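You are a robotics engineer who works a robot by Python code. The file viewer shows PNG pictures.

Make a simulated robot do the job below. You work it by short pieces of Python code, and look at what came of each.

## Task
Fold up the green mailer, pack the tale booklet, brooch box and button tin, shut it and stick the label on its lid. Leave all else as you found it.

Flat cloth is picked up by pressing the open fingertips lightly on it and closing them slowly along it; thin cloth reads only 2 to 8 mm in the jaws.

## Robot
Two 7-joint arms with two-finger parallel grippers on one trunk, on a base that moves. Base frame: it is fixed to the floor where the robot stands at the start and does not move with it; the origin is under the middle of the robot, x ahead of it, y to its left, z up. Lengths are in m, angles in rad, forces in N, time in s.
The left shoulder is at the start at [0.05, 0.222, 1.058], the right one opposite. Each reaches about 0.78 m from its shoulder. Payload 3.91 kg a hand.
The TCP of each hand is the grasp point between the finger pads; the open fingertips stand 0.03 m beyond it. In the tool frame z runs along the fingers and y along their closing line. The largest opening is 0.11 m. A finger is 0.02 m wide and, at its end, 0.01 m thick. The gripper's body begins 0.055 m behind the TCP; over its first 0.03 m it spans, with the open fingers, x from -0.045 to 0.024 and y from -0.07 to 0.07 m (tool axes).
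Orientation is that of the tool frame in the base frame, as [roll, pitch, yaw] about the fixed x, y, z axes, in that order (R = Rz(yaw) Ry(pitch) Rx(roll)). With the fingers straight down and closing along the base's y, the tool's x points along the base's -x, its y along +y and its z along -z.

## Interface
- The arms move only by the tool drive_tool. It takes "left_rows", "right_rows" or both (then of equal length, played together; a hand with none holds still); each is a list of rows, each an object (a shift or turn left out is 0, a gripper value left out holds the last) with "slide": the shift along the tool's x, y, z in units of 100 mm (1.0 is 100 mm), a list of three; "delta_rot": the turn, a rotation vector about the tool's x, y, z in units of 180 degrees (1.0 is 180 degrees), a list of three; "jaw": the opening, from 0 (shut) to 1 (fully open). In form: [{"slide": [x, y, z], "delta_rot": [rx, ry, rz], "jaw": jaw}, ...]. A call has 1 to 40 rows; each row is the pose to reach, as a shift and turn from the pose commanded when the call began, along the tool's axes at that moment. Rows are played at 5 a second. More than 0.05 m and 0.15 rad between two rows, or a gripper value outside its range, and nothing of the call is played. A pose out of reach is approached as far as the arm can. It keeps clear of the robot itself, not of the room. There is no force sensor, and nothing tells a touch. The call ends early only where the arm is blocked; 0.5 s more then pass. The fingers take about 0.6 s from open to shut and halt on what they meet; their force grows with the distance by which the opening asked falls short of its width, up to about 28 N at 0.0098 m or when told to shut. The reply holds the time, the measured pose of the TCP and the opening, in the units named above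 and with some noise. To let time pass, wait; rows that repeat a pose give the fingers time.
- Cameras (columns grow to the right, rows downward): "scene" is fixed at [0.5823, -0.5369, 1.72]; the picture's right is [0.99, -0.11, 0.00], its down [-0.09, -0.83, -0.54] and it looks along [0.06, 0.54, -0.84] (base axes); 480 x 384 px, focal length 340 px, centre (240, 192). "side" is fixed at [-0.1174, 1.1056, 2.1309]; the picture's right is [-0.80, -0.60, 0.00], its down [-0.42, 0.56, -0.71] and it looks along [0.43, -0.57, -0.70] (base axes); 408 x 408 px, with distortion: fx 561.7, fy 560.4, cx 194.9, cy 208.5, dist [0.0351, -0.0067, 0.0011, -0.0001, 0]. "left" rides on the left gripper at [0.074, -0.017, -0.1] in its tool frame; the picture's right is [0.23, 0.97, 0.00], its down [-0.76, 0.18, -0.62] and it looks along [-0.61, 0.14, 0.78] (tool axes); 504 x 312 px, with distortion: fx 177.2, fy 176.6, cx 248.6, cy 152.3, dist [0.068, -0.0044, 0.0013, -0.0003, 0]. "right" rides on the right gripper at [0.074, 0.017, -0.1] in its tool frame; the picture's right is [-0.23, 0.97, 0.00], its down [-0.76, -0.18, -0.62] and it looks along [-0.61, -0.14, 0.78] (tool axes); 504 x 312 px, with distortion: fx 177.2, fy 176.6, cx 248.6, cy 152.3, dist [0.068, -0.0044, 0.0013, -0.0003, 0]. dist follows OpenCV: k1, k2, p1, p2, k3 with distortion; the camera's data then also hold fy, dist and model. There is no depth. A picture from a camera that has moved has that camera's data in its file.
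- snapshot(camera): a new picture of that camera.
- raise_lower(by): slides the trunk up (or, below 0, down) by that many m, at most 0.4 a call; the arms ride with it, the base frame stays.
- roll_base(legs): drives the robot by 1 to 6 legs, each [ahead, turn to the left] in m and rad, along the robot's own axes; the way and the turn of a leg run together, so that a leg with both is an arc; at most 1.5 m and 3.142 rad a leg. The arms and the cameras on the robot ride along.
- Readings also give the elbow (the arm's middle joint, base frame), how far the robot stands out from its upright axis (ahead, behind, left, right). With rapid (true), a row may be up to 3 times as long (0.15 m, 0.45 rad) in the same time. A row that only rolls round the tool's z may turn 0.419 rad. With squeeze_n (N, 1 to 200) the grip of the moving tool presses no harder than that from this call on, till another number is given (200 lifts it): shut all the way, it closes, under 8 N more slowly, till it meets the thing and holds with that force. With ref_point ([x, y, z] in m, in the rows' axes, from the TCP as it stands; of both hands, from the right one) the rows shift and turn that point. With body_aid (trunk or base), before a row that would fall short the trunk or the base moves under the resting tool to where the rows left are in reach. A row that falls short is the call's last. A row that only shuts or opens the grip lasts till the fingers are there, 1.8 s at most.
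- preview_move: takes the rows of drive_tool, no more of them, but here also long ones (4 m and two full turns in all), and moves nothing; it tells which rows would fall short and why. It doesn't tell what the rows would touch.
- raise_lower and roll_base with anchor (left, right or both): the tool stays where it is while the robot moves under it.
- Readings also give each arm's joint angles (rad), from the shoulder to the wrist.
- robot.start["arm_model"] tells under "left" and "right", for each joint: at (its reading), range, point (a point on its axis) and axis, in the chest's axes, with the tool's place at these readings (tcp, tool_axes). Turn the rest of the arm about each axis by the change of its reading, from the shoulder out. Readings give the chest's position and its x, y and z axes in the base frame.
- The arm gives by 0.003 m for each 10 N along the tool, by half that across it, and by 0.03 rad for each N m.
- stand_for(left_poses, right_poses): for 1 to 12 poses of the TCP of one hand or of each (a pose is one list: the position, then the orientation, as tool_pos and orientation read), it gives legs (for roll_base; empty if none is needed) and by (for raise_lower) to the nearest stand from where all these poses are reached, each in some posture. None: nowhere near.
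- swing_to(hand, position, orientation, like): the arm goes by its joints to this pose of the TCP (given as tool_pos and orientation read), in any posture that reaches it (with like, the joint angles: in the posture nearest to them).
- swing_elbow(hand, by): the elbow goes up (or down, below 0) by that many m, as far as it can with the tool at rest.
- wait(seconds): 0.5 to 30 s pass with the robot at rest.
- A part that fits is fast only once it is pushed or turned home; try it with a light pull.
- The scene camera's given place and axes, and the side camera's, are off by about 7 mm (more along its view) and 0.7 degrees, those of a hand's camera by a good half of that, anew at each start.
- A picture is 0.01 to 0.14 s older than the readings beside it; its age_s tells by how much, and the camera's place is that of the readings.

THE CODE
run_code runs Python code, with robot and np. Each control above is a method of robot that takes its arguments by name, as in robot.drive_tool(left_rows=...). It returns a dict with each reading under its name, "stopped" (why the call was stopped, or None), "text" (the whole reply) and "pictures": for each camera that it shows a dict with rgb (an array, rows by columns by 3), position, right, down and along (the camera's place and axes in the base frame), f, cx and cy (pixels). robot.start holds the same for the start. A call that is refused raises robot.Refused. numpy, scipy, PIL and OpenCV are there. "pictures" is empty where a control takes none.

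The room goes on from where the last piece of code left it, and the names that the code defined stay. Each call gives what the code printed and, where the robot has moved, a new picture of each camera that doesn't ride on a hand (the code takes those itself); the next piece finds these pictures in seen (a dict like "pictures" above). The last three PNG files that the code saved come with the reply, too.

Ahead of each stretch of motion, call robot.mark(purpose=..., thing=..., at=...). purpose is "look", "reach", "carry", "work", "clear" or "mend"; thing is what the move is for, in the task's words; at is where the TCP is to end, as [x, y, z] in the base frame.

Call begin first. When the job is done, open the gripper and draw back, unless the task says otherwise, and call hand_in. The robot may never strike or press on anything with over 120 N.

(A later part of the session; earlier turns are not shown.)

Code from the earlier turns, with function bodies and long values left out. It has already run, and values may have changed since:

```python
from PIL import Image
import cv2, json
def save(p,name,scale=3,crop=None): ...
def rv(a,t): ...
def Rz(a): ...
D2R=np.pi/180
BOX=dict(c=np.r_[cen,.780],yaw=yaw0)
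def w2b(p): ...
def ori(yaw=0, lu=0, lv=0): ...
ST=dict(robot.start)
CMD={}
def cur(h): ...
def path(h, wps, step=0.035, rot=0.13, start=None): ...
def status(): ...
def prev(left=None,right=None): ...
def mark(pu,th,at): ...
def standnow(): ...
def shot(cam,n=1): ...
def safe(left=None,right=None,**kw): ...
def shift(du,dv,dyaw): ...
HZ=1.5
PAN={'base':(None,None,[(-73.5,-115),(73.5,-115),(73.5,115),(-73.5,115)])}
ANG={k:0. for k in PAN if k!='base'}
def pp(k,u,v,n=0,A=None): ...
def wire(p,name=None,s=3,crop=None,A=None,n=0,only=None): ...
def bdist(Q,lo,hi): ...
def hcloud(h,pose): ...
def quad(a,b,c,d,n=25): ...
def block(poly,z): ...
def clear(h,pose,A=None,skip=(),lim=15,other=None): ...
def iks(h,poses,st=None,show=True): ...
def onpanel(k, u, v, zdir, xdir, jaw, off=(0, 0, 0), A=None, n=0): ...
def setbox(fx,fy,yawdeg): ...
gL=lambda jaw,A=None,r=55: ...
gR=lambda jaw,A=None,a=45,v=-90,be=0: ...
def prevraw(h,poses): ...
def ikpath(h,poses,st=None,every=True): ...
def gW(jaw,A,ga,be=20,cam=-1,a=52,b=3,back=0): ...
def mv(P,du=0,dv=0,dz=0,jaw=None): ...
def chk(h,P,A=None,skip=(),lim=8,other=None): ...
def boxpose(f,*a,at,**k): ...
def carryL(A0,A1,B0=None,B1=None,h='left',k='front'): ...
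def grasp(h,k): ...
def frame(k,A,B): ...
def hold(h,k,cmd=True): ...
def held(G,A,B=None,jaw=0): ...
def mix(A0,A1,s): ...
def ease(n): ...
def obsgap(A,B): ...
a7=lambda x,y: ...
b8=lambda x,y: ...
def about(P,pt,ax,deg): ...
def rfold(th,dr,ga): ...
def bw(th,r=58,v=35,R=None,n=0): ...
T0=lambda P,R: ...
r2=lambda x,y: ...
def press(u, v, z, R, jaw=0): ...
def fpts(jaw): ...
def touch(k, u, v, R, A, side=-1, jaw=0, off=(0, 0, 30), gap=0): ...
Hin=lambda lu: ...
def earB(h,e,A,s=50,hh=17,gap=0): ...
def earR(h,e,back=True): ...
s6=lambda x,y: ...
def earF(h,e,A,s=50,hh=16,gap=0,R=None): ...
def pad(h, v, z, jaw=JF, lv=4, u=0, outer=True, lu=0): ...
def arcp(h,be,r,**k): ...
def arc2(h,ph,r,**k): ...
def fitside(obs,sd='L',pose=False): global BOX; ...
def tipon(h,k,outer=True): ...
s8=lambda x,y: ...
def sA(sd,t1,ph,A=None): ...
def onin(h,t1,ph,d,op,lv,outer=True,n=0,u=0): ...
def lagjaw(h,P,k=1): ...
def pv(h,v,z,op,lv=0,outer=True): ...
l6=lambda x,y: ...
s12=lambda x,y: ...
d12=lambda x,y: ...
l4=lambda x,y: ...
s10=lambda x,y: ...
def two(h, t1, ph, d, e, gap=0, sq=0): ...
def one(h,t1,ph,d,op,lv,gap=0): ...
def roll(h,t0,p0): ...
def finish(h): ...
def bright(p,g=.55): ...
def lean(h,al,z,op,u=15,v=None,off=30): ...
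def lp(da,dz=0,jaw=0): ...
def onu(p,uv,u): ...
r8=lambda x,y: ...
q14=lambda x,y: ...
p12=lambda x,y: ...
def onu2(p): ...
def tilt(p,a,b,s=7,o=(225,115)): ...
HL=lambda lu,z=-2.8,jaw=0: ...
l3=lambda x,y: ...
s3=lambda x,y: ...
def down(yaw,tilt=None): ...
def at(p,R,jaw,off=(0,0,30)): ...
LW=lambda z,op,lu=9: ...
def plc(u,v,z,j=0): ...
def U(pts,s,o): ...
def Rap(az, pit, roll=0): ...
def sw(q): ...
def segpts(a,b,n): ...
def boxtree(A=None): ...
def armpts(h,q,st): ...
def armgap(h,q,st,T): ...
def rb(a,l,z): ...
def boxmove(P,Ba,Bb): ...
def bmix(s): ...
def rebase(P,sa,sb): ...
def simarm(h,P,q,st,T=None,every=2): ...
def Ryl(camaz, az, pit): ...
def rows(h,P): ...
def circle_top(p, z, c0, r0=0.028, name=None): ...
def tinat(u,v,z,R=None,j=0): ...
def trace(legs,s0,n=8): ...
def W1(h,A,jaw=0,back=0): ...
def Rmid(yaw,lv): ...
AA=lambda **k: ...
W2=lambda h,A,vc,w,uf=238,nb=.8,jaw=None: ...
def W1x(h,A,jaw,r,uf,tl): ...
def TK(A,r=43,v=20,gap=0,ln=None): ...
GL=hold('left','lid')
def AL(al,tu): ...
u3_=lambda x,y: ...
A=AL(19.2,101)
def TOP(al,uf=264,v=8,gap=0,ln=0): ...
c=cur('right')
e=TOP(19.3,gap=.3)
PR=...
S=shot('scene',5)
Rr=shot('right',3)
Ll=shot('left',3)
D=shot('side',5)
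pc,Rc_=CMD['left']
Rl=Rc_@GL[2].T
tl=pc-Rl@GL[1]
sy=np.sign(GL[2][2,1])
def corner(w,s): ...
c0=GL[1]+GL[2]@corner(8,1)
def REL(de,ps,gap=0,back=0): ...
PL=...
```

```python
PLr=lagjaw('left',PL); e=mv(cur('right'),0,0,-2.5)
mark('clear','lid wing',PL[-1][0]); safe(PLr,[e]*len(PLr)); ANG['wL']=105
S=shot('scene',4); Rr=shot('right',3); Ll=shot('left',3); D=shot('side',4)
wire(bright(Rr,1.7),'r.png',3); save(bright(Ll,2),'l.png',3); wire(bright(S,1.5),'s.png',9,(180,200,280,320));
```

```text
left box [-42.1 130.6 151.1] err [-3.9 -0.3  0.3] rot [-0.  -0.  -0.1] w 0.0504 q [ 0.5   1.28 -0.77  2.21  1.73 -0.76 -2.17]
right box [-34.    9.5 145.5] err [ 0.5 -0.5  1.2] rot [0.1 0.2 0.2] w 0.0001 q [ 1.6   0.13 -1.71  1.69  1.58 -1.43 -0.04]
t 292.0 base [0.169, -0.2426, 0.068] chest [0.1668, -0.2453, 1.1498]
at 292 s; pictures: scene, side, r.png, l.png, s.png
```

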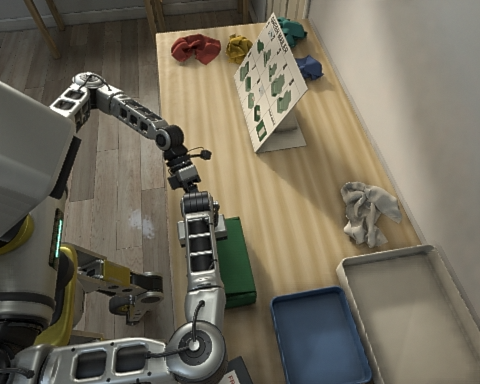

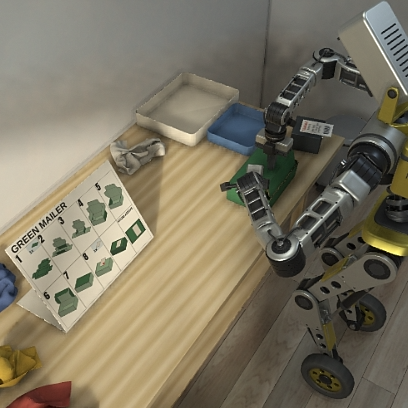

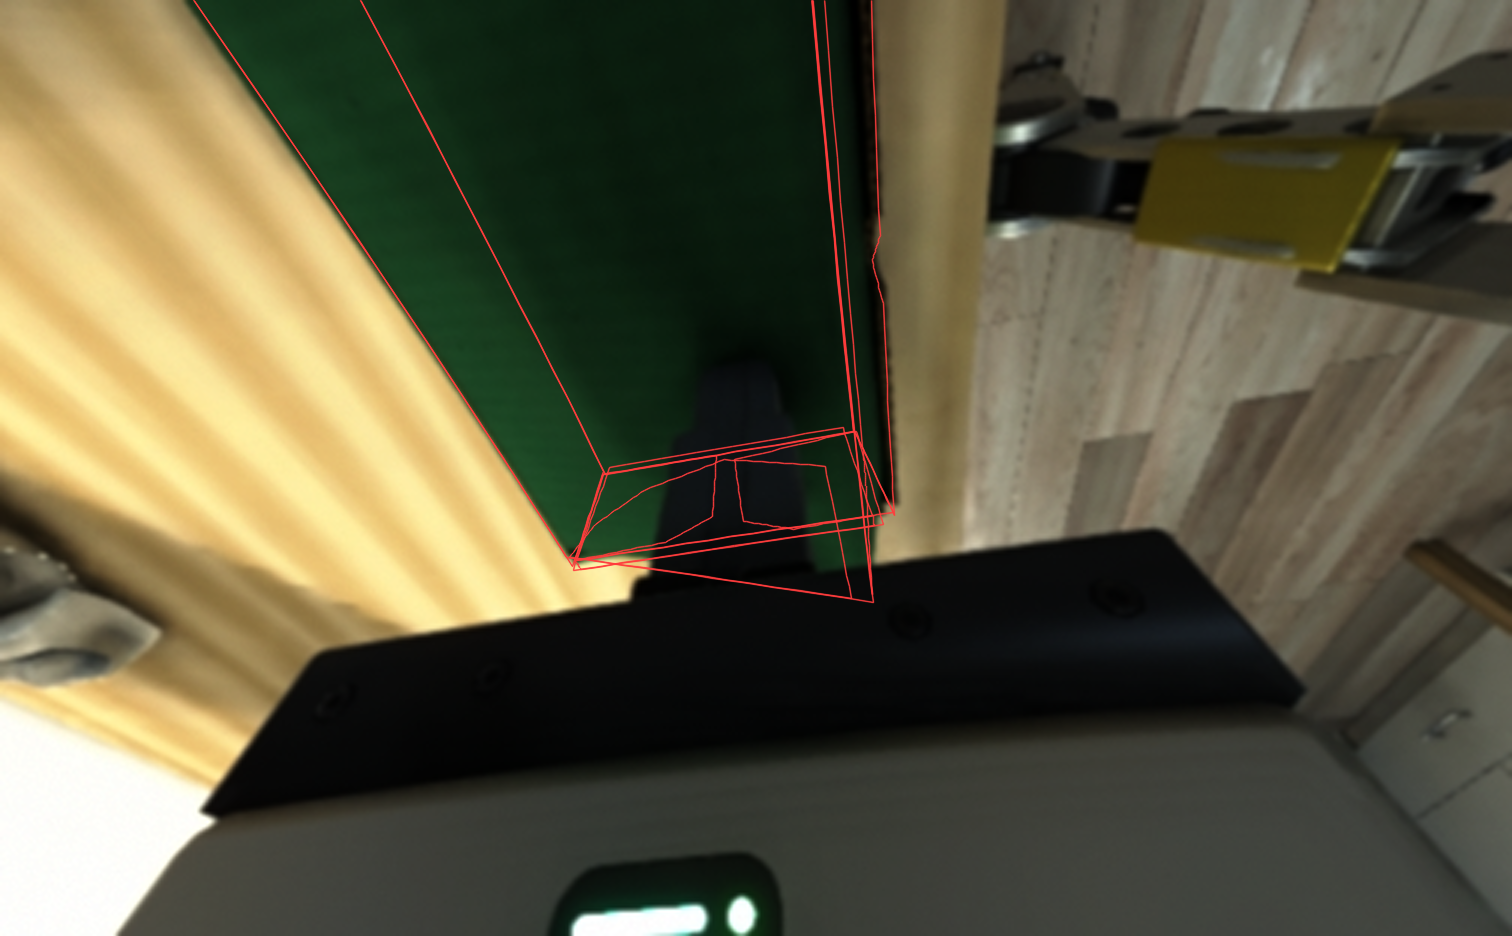

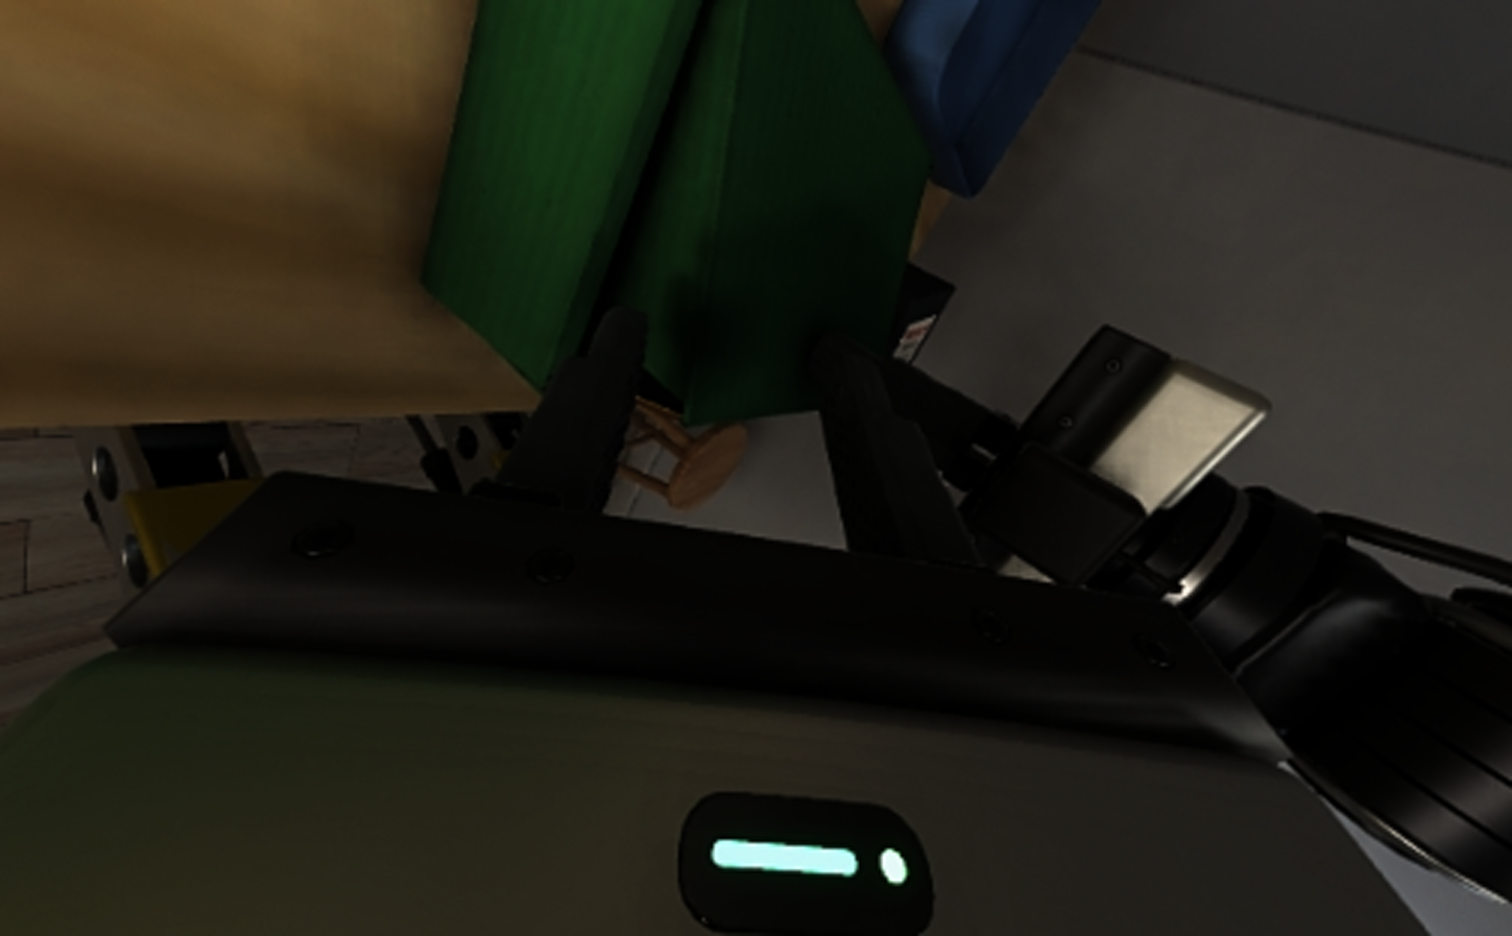

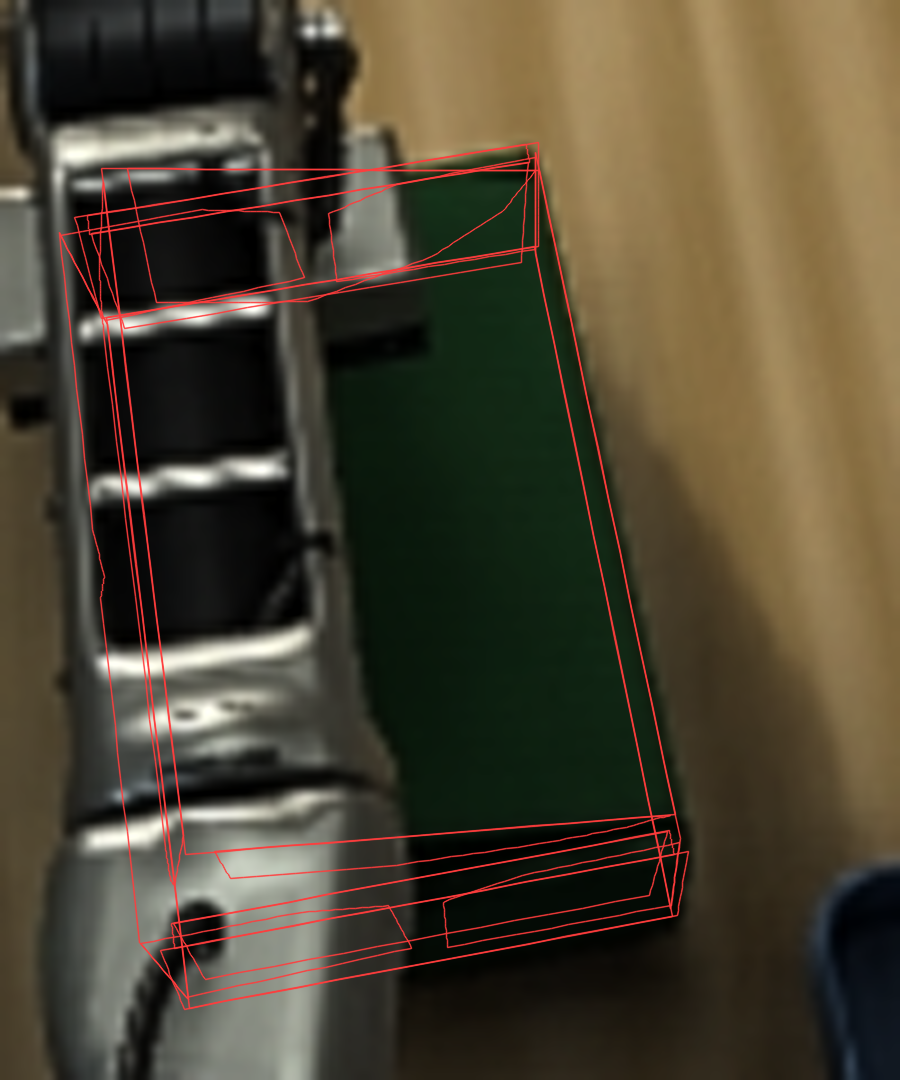

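```python
Ll=shot('left',10); ims=[]
for th in(100,115):
    ims.append(wire(bright(Ll,2.6),None,7,(180,0,270,150),A=AA(wL=th),only=['wL','stripL']))
ims.append(cv2.resize(bright(Ll,2.6)['rgb'][0:150,180:270],None,fx=7,fy=7,interpolation=cv2.INTER_CUBIC))
Image.fromarray(np.hstack(ims)).save('x.png')
```

```text
at 292 s; pictures: x.png
```

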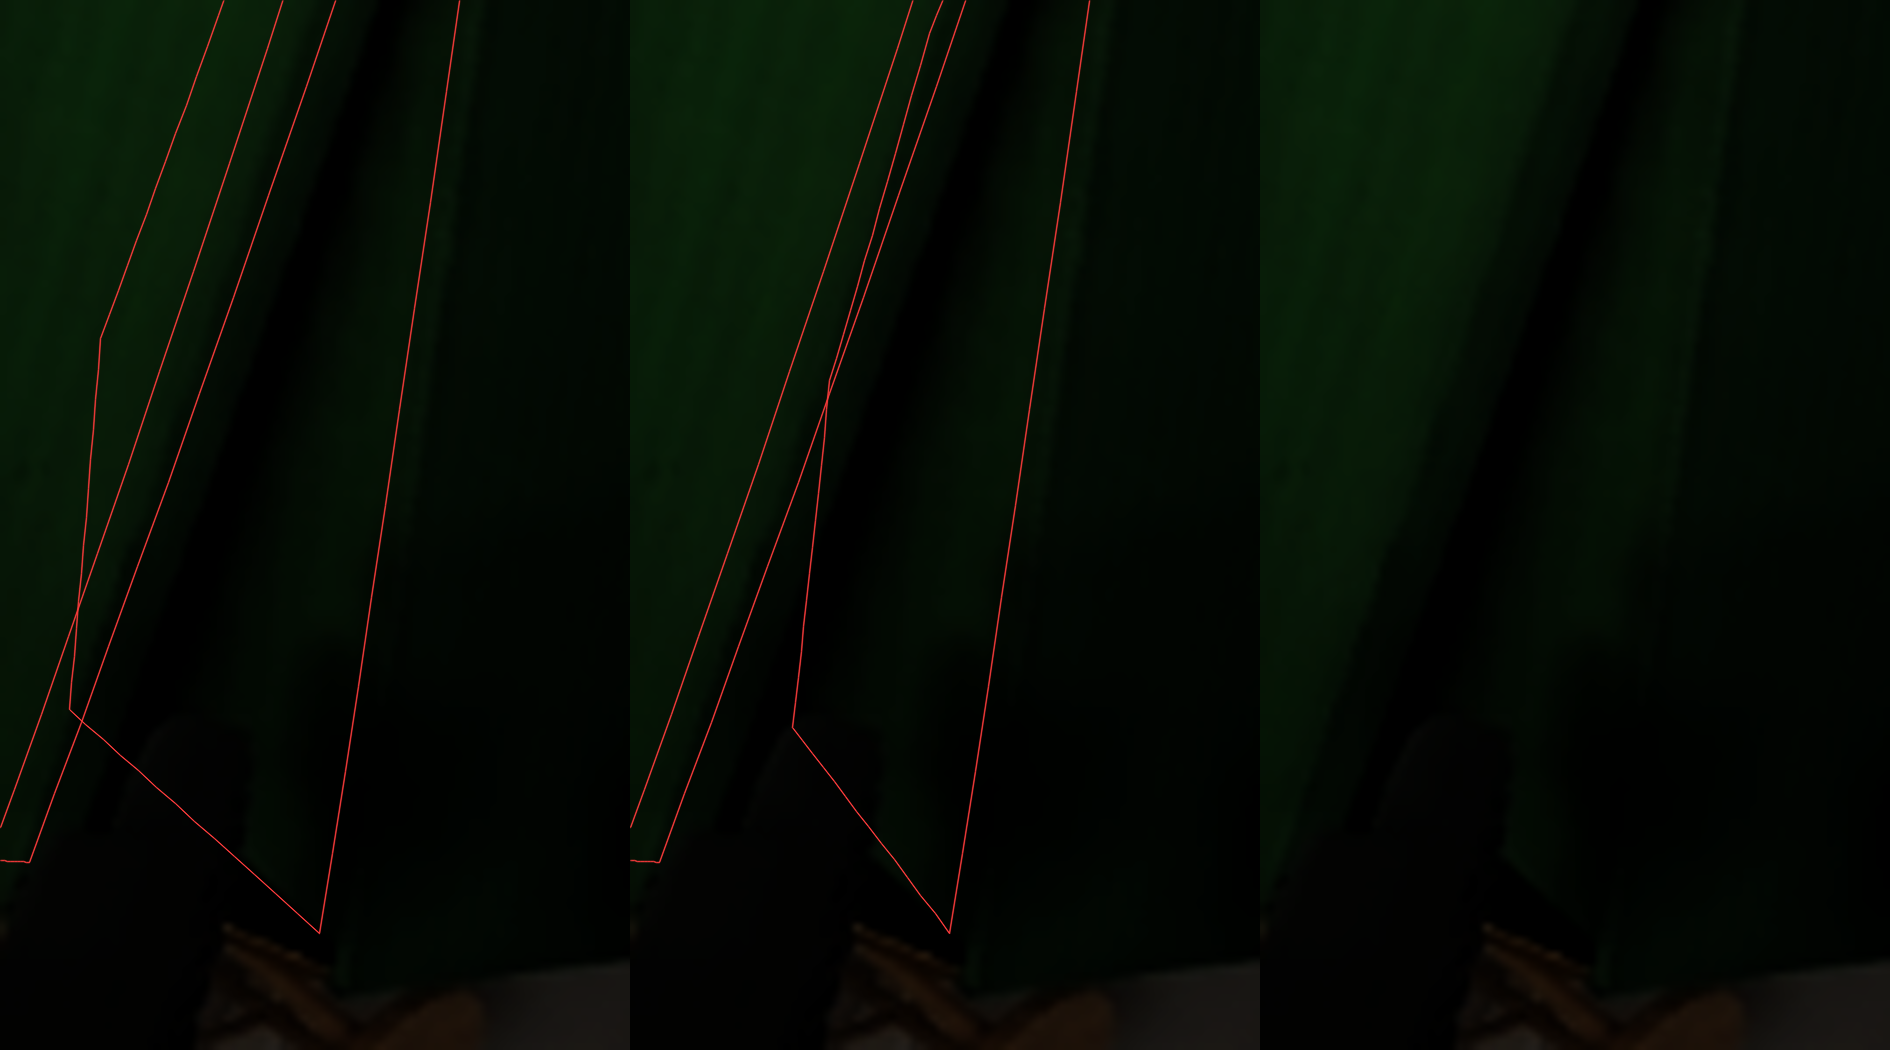

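```python
ims=[]
for th in(100,110):
    ims.append(wire(bright(Ll,.55),None,7,(180,0,270,150),A=AA(wL=th,lid=ANG['lid']-.8),only=['wL','stripL']))
ims.append(cv2.resize(bright(Ll,.55)['rgb'][0:150,180:270],None,fx=7,fy=7,interpolation=cv2.INTER_CUBIC))
Image.fromarray(np.hstack(ims)).save('x.png')
```

```text
at 292 s; pictures: x.png
```

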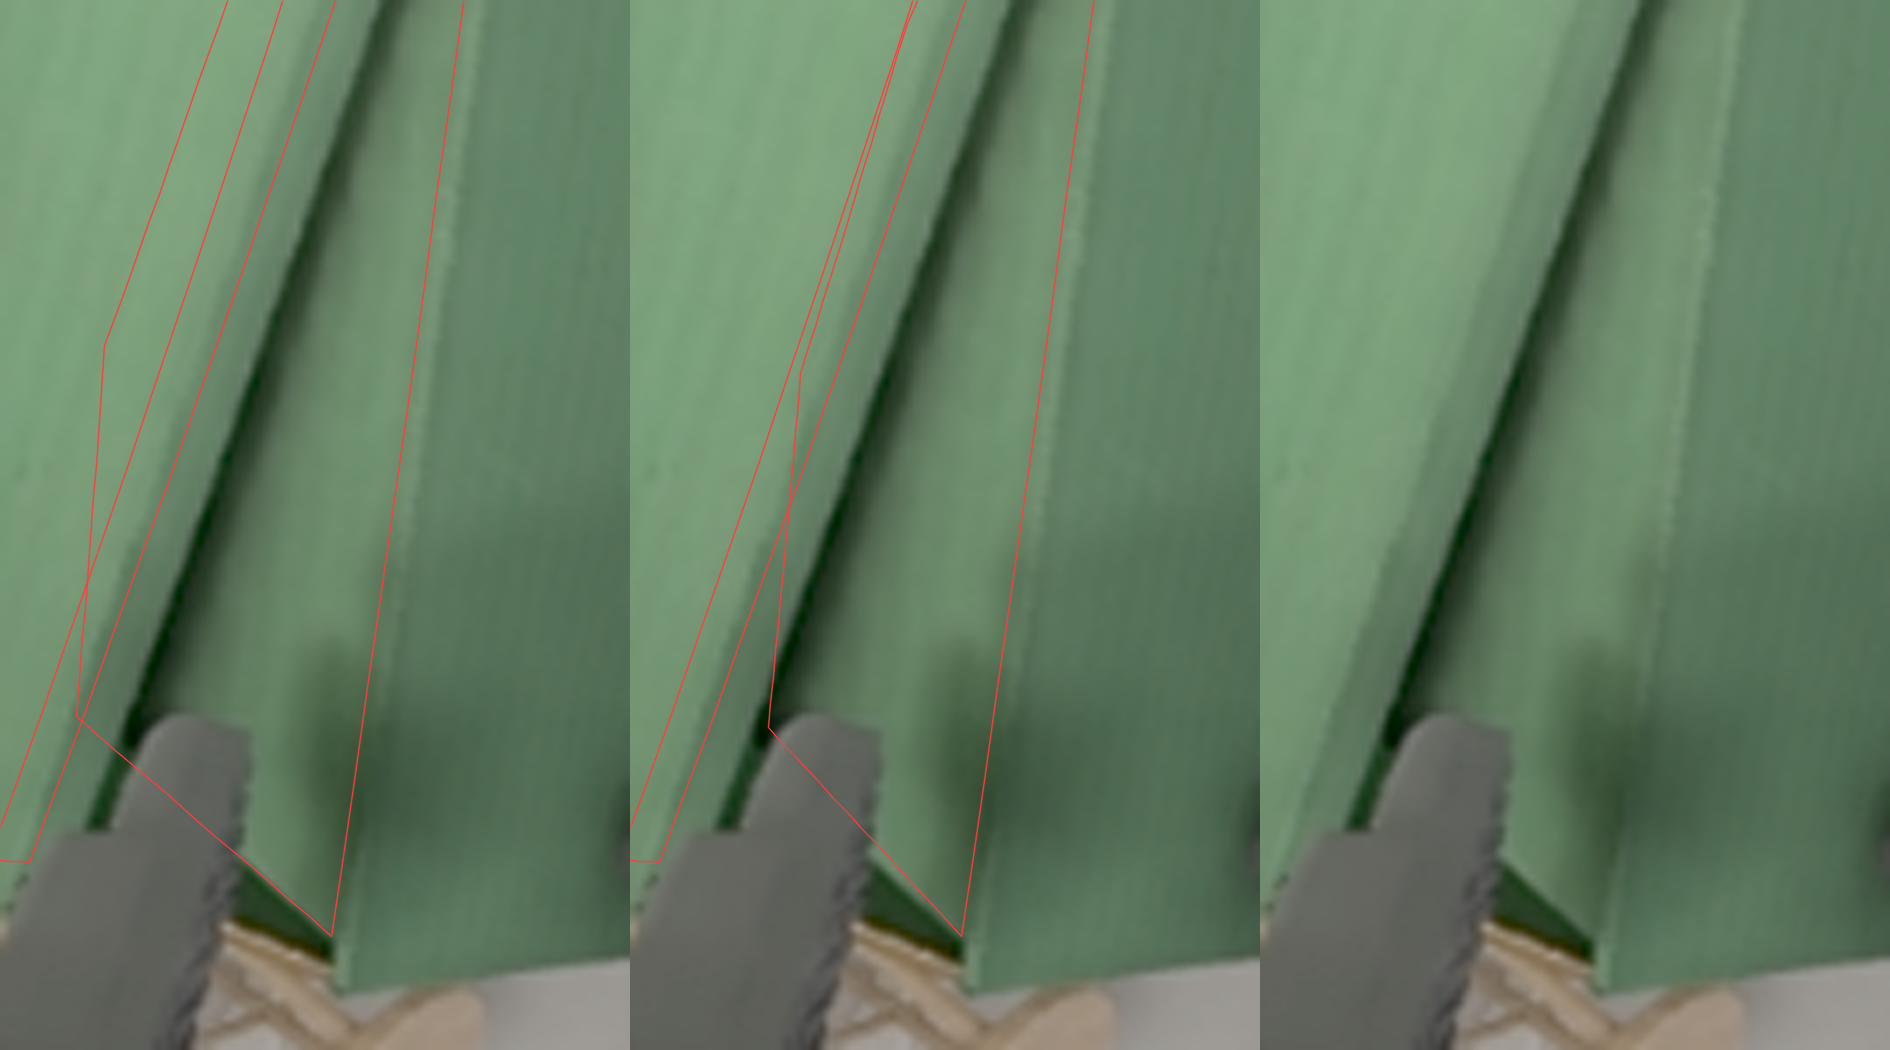

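```python
ANG['wL']=101
PR=[mv(TOP(al),0,0,-2.3) for al in(16.5,13,9.5,6,3,1,0)]
mark('work','lid',PR[-1][0]); safe(None,PR); ANG['lid']=90; ANG['tuck']=90
S=shot('scene',4); Rr=shot('right',3); Ll=shot('left',4); D=shot('side',4)
wire(bright(Rr,.7),'r.png',3); save(bright(Ll,.7),'l.png',3); wire(bright(D,.7),'d.png',12,(215,135,305,225));
```

```text
left box [-42.  130.5 151.1] err [-3.8 -0.4  0.3] rot [-0.  -0.  -0.1] w 0.0504 q [ 0.5   1.27 -0.77  2.21  1.73 -0.75 -2.17]
right box [-44.3   8.6 103. ] err [0.7 0.6 0.3] rot [ 0.1 -0.2 -0.1] w 0.0001 q [ 1.53  0.13 -1.78  1.71  1.5  -1.36  0.01]
t 293.8 base [0.169, -0.2426, 0.068] chest [0.1663, -0.2429, 1.1515]
at 294 s; pictures: scene, side, r.png, l.png, d.png
```

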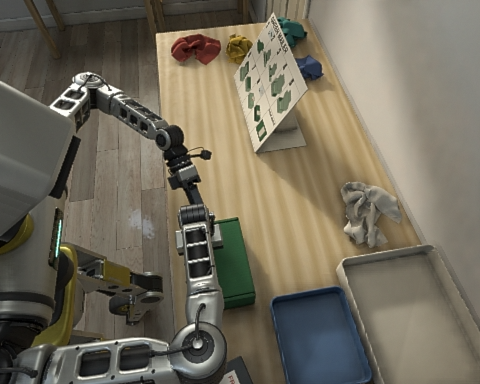

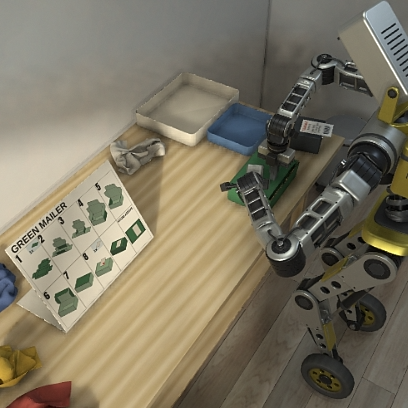

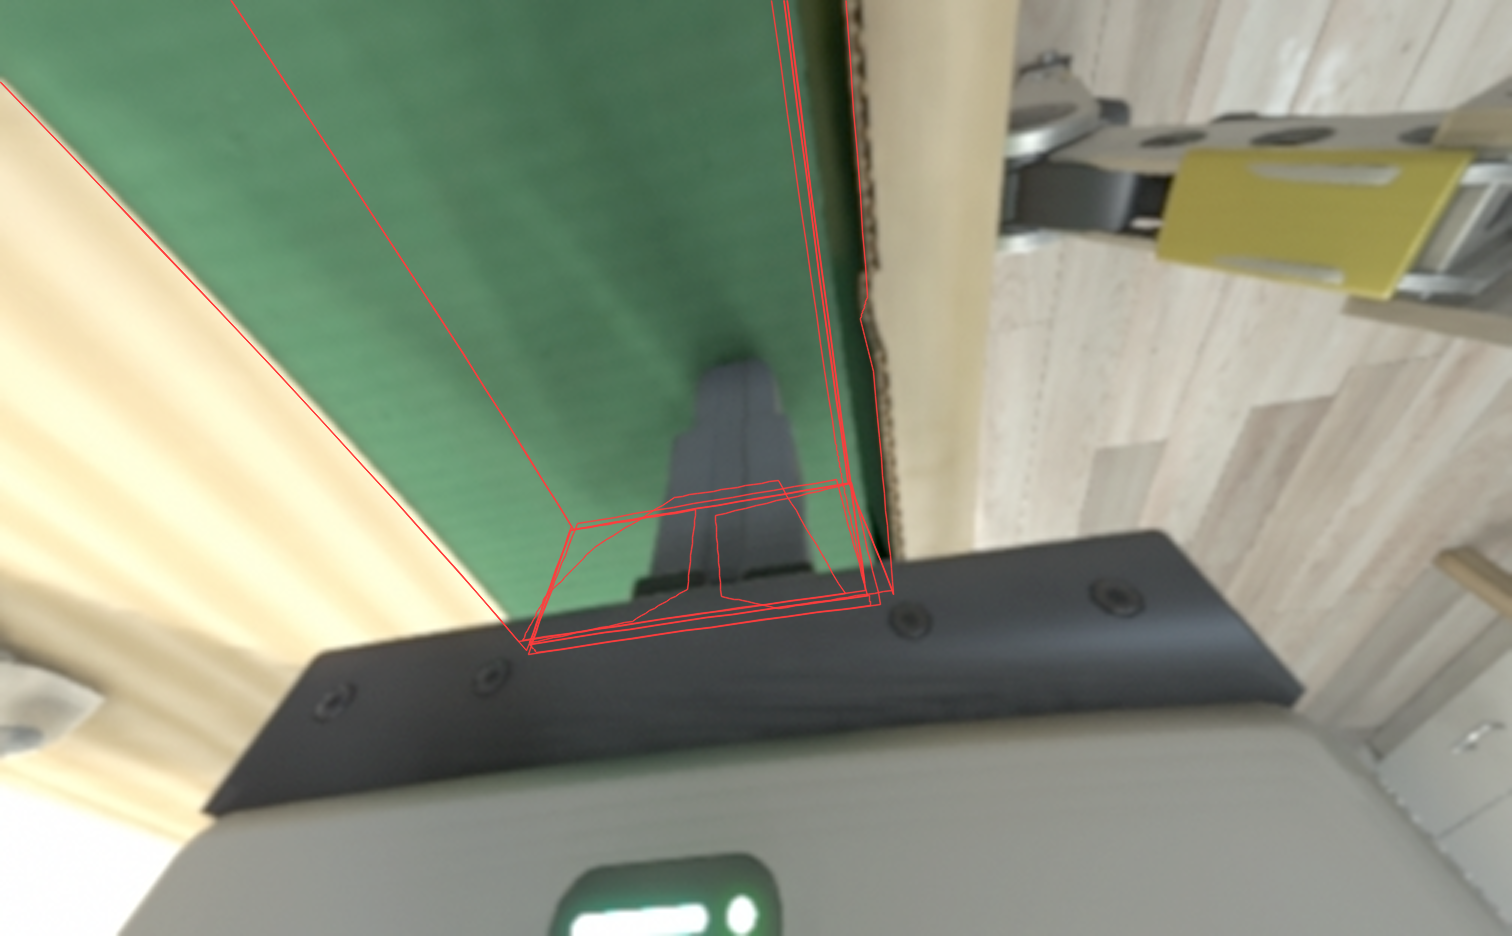

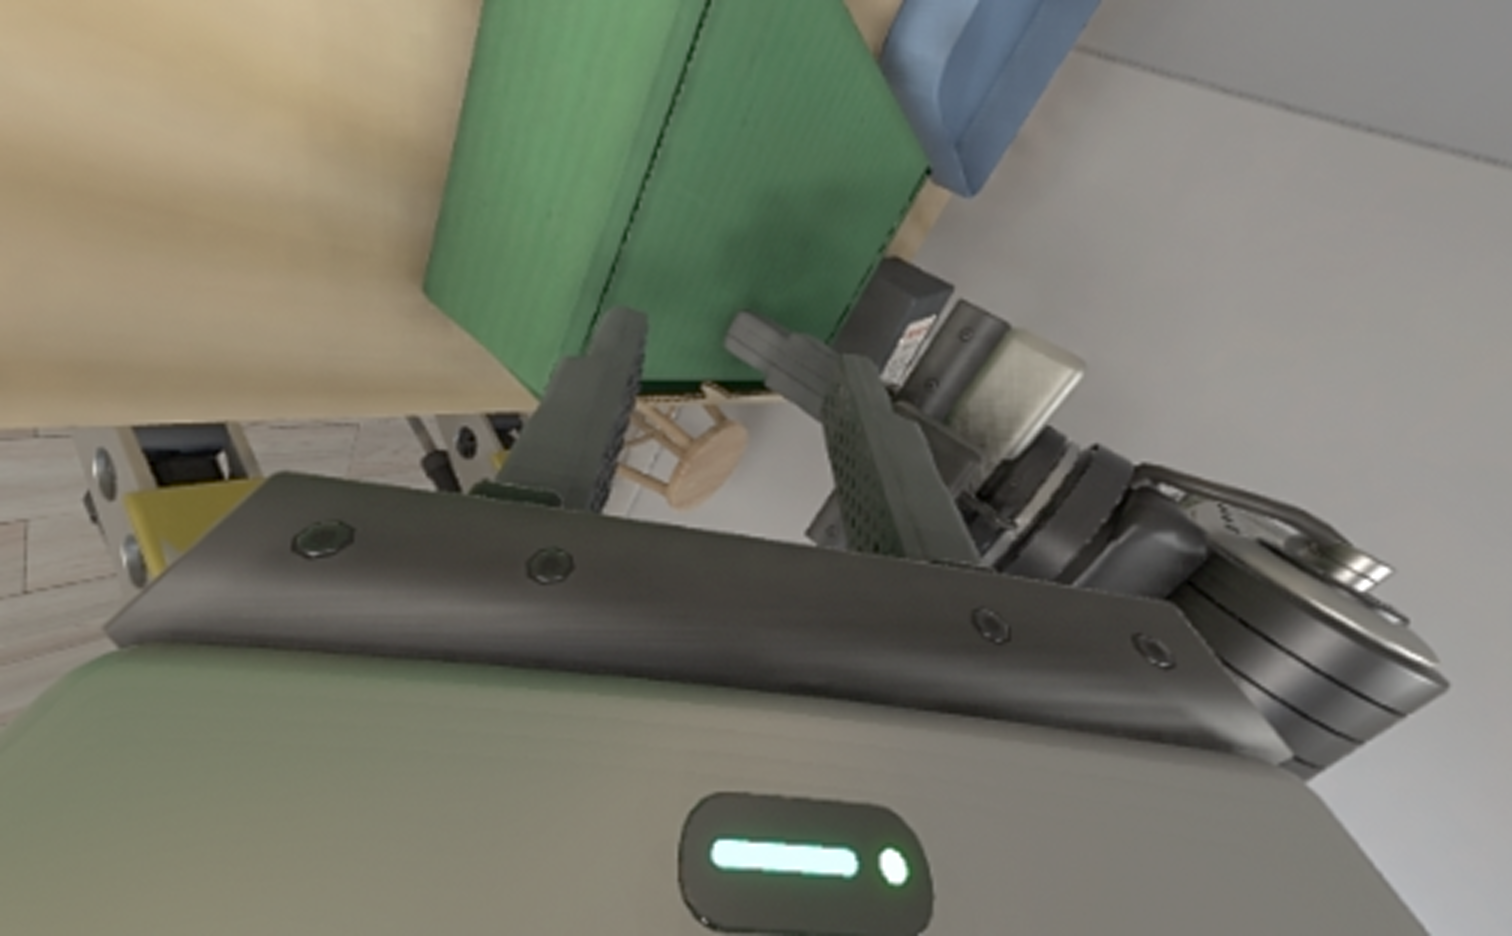

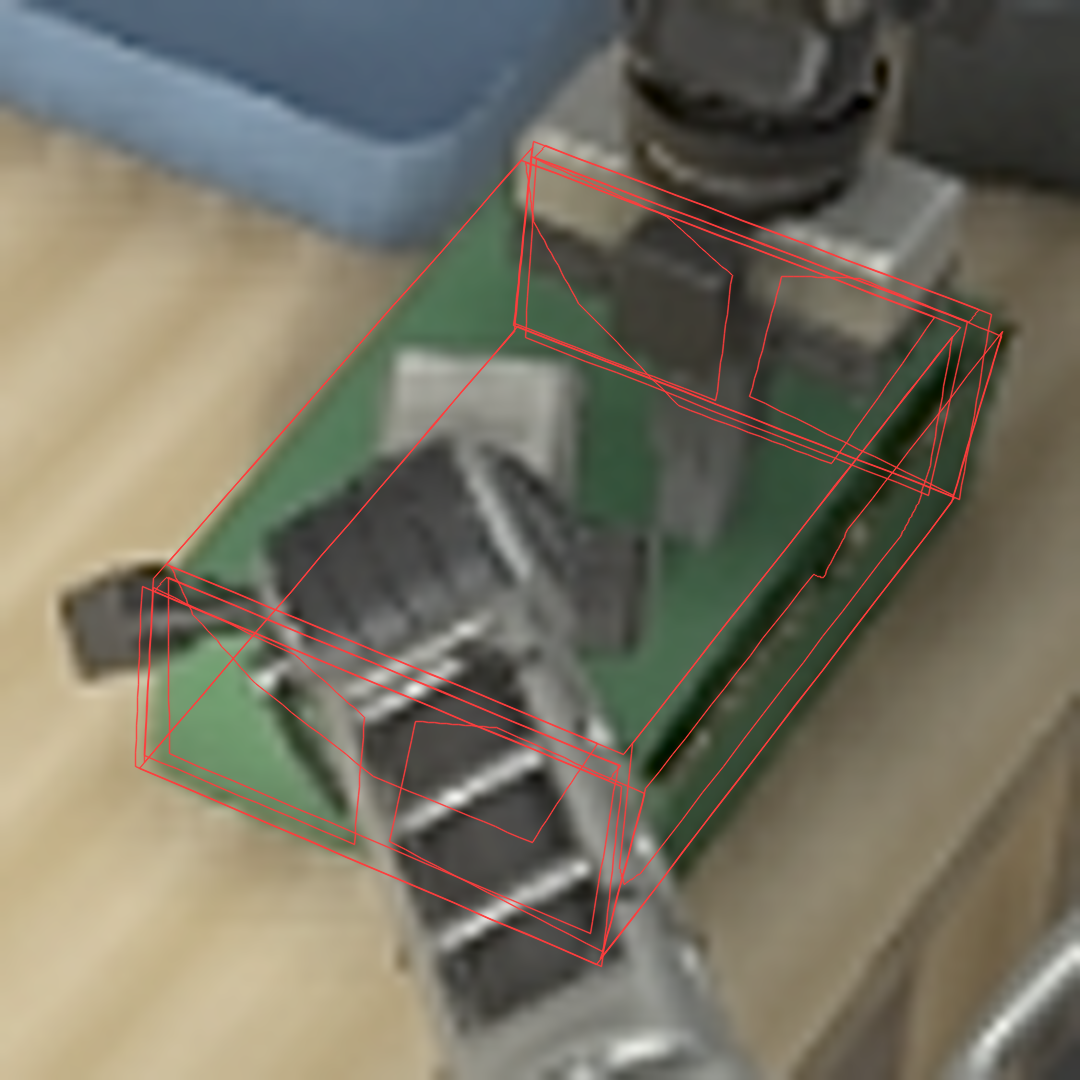

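```python
S=shot('scene',6); D=shot('side',6); L=shot('left',4); Rr=shot('right',4)
save(bright(S,.7),'a.png',3); save(bright(D,.7),'b.png',3)
im=np.vstack([cv2.resize(bright(L,.7)['rgb'],None,fx=2.4,fy=2.4,interpolation=cv2.INTER_CUBIC),cv2.resize(bright(Rr,.7)['rgb'],None,fx=2.4,fy=2.4,interpolation=cv2.INTER_CUBIC)]); Image.fromarray(im).save('c.png'); status()
```

```text
left box [-42.  130.5 151.1] err [-3.8 -0.4  0.3] rot [-0.  -0.  -0.1] w 0.0504 q [ 0.5   1.27 -0.77  2.21  1.73 -0.75 -2.17]
right box [-44.3   8.6 103. ] err [0.7 0.6 0.3] rot [ 0.1 -0.2 -0.1] w 0.0001 q [ 1.53  0.13 -1.78  1.71  1.5  -1.36  0.01]
t 293.8 base [0.169, -0.2426, 0.068] chest [0.1663, -0.2429, 1.1515]
at 294 s; pictures: a.png, b.png, c.png
```

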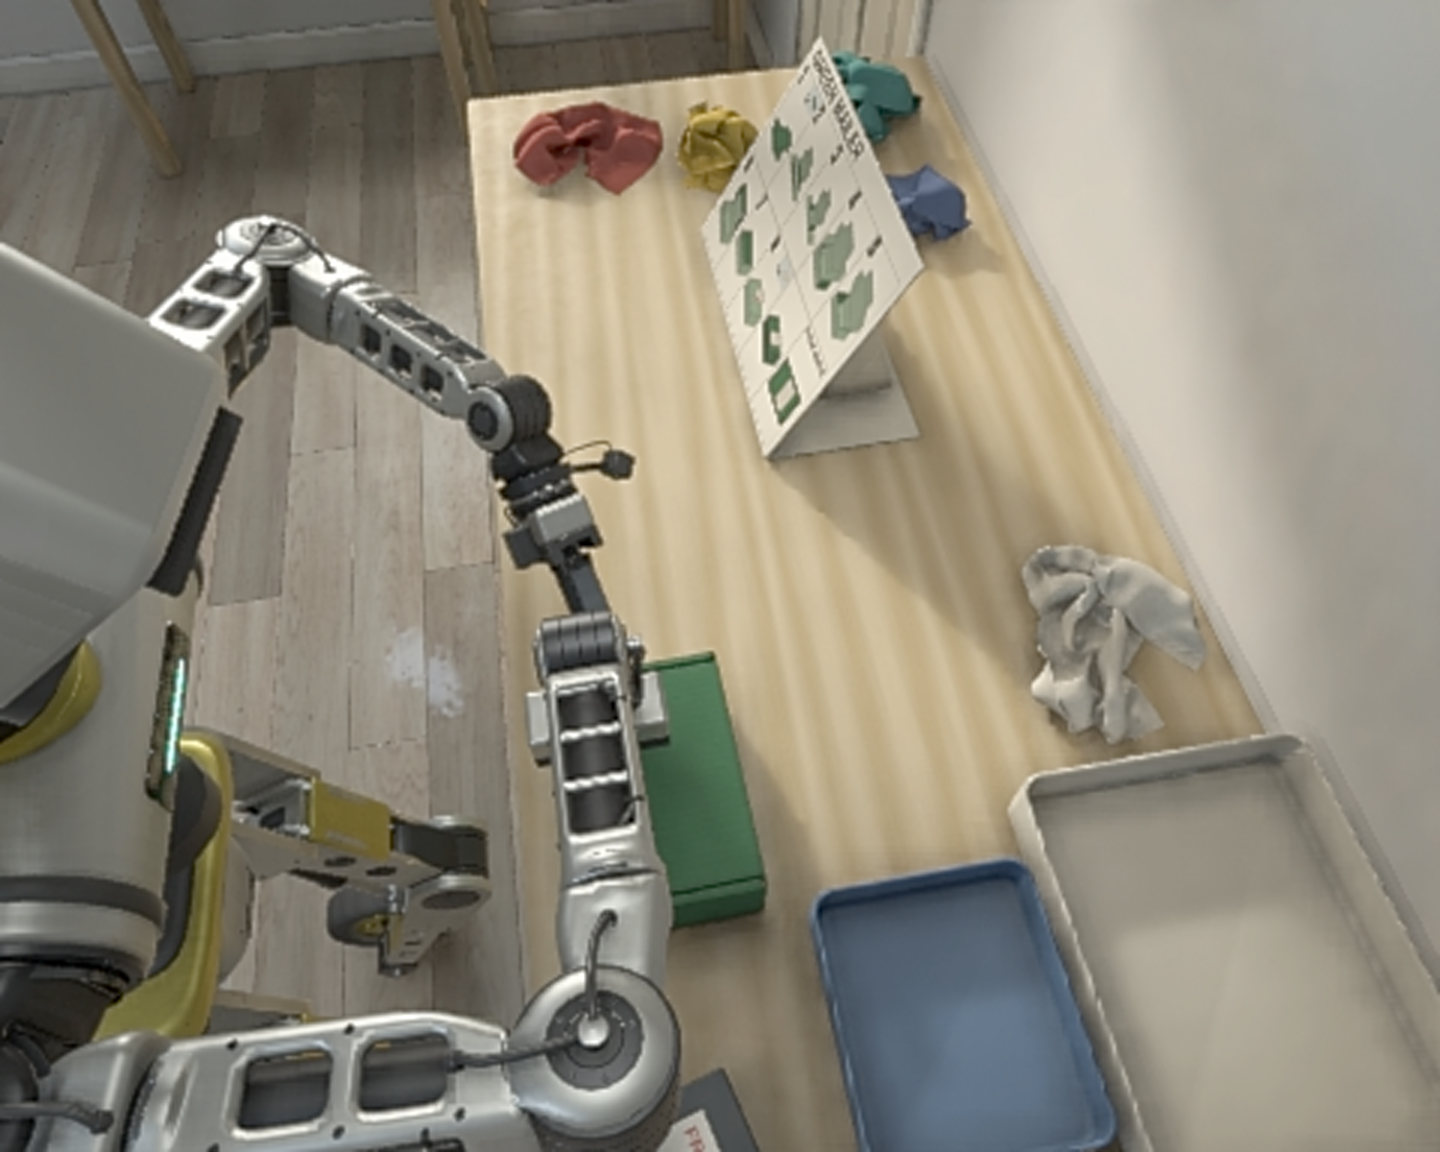

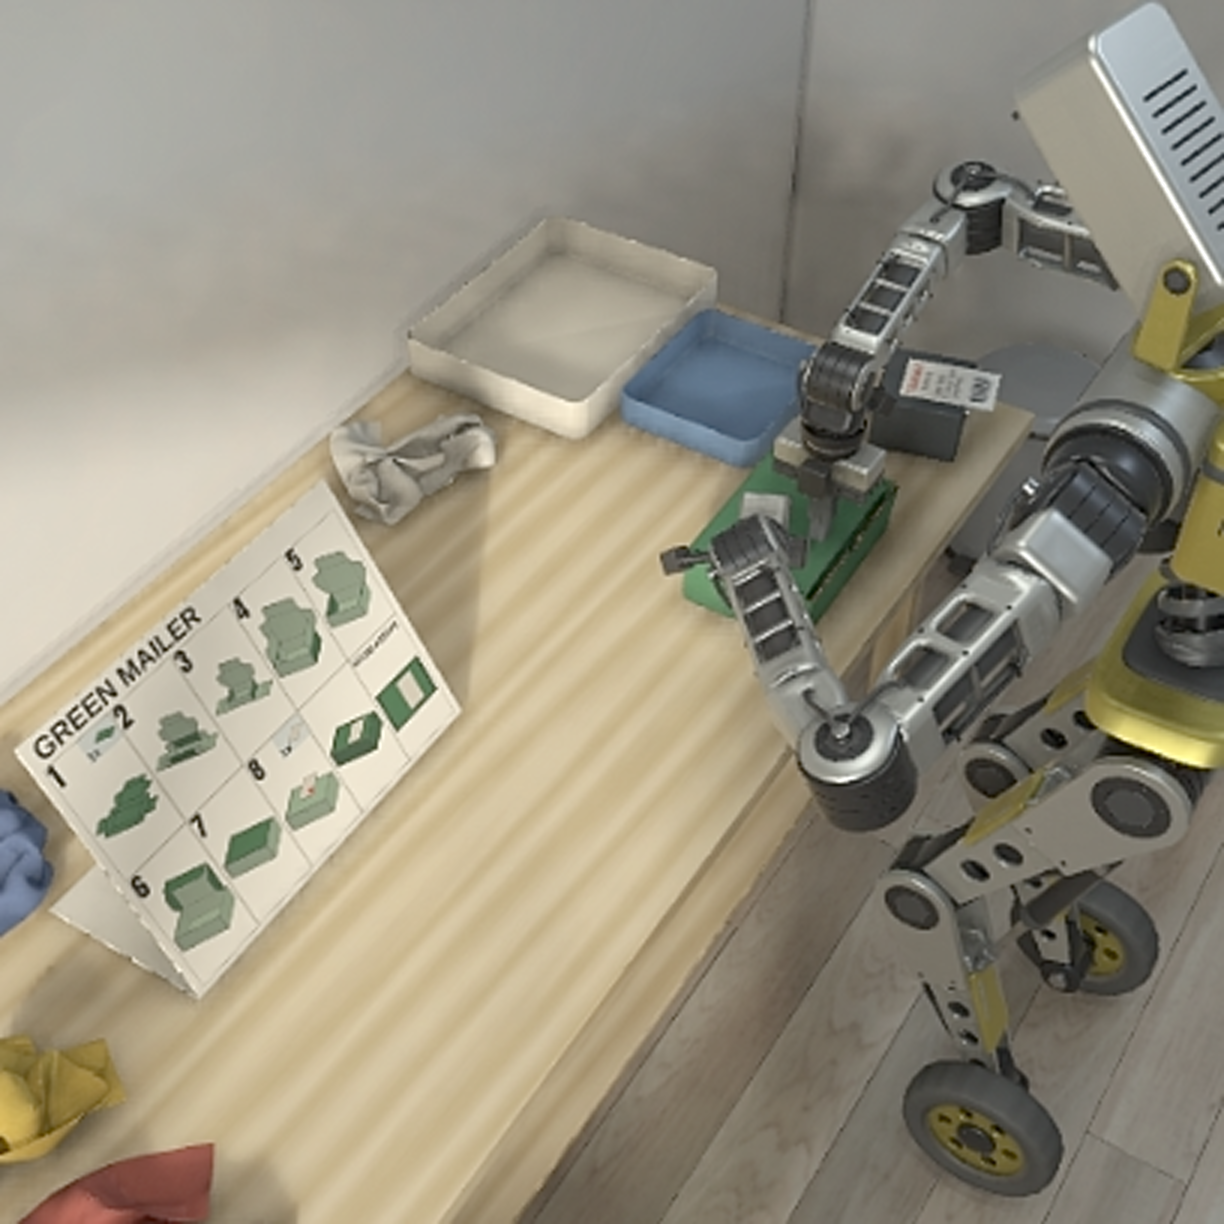

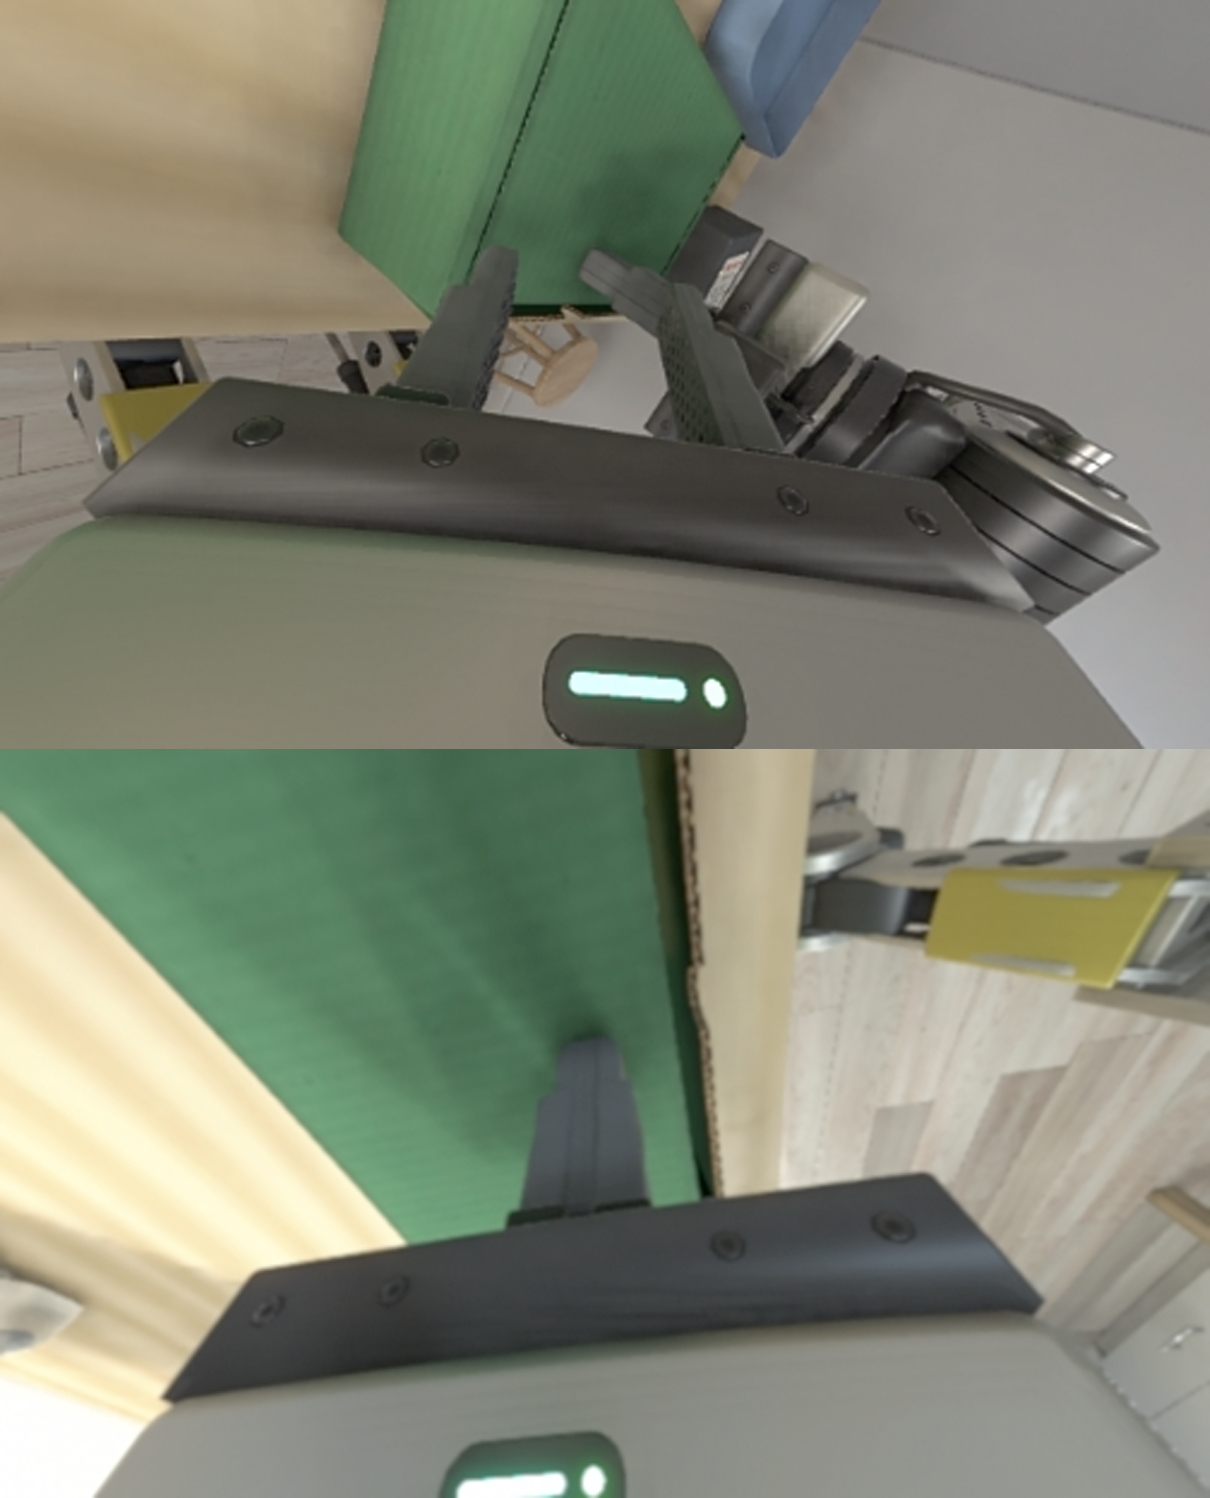

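```python
RB=Rz(BOX['yaw'])
print((RB.T@CMD['left'][1]).round(2)); print((RB.T@CMD['right'][1]).round(2))
for k in ('front','tuck','lid','wL','eFL','inL'):
    print(k,[np.round(pp(k,a,b,0),1).tolist() for a,b in PAN[k][2]])
wire(bright(Rr,.7),'a.png',3,only=['front','lid']); wire(bright(D,.7),'b.png',10,(220,140,310,220),only=['front','lid','sideL']); wire(bright(L,.7),'c.png',3,only=['front','lid','sideL'])
```

```text
[[ 0.94  0.26  0.22]
 [ 0.34 -0.58 -0.75]
 [-0.06  0.78 -0.63]]
[[-0. -1.  0.]
 [-1.  0.  0.]
 [ 0.  0. -1.]]
front [[-73.5, -112.5, 1.5], [-80.5, -112.5, 71.7], [-80.5, -11.0, 71.7], [-79.5, 0.0, 61.2], [-80.5, 11.0, 71.7], [-80.5, 112.5, 71.7], [-73.5, 112.5, 1.5]]
tuck [[-70.0, -100.5, 73.5], [-70.0, -99.0, 24.5], [-70.0, -94.0, 13.5], [-70.0, -83.0, 8.5], [-70.0, 83.0, 8.5], [-70.0, 94.0, 13.5], [-70.0, 99.0, 24.5], [-70.0, 100.5, 73.5]]
lid [[73.5, -105.5, 73.5], [-70.0, -105.5, 73.5], [-70.0, 105.5, 73.5], [73.5, 105.5, 73.5]]
wL [[72.0, 105.5, 73.5], [66.0, 102.0, 55.3], [47.0, 98.0, 34.7], [9.6, 94.0, 14.1], [-41.0, 94.1, 14.6], [-62.0, 105.5, 73.5]]
eFL [[-73.8, 112.5, 4.5], [-5.7, 112.5, 11.8], [-10.6, 112.5, 61.1], [-34.7, 112.5, 71.2], [-80.3, 112.5, 69.7]]
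inL [[-70.5, 109.5, 72.9], [-67.7, 108.4, 4.7], [67.7, 108.4, 4.7], [70.5, 109.5, 72.9]]
at 294 s; pictures: a.png, b.png, c.png
```

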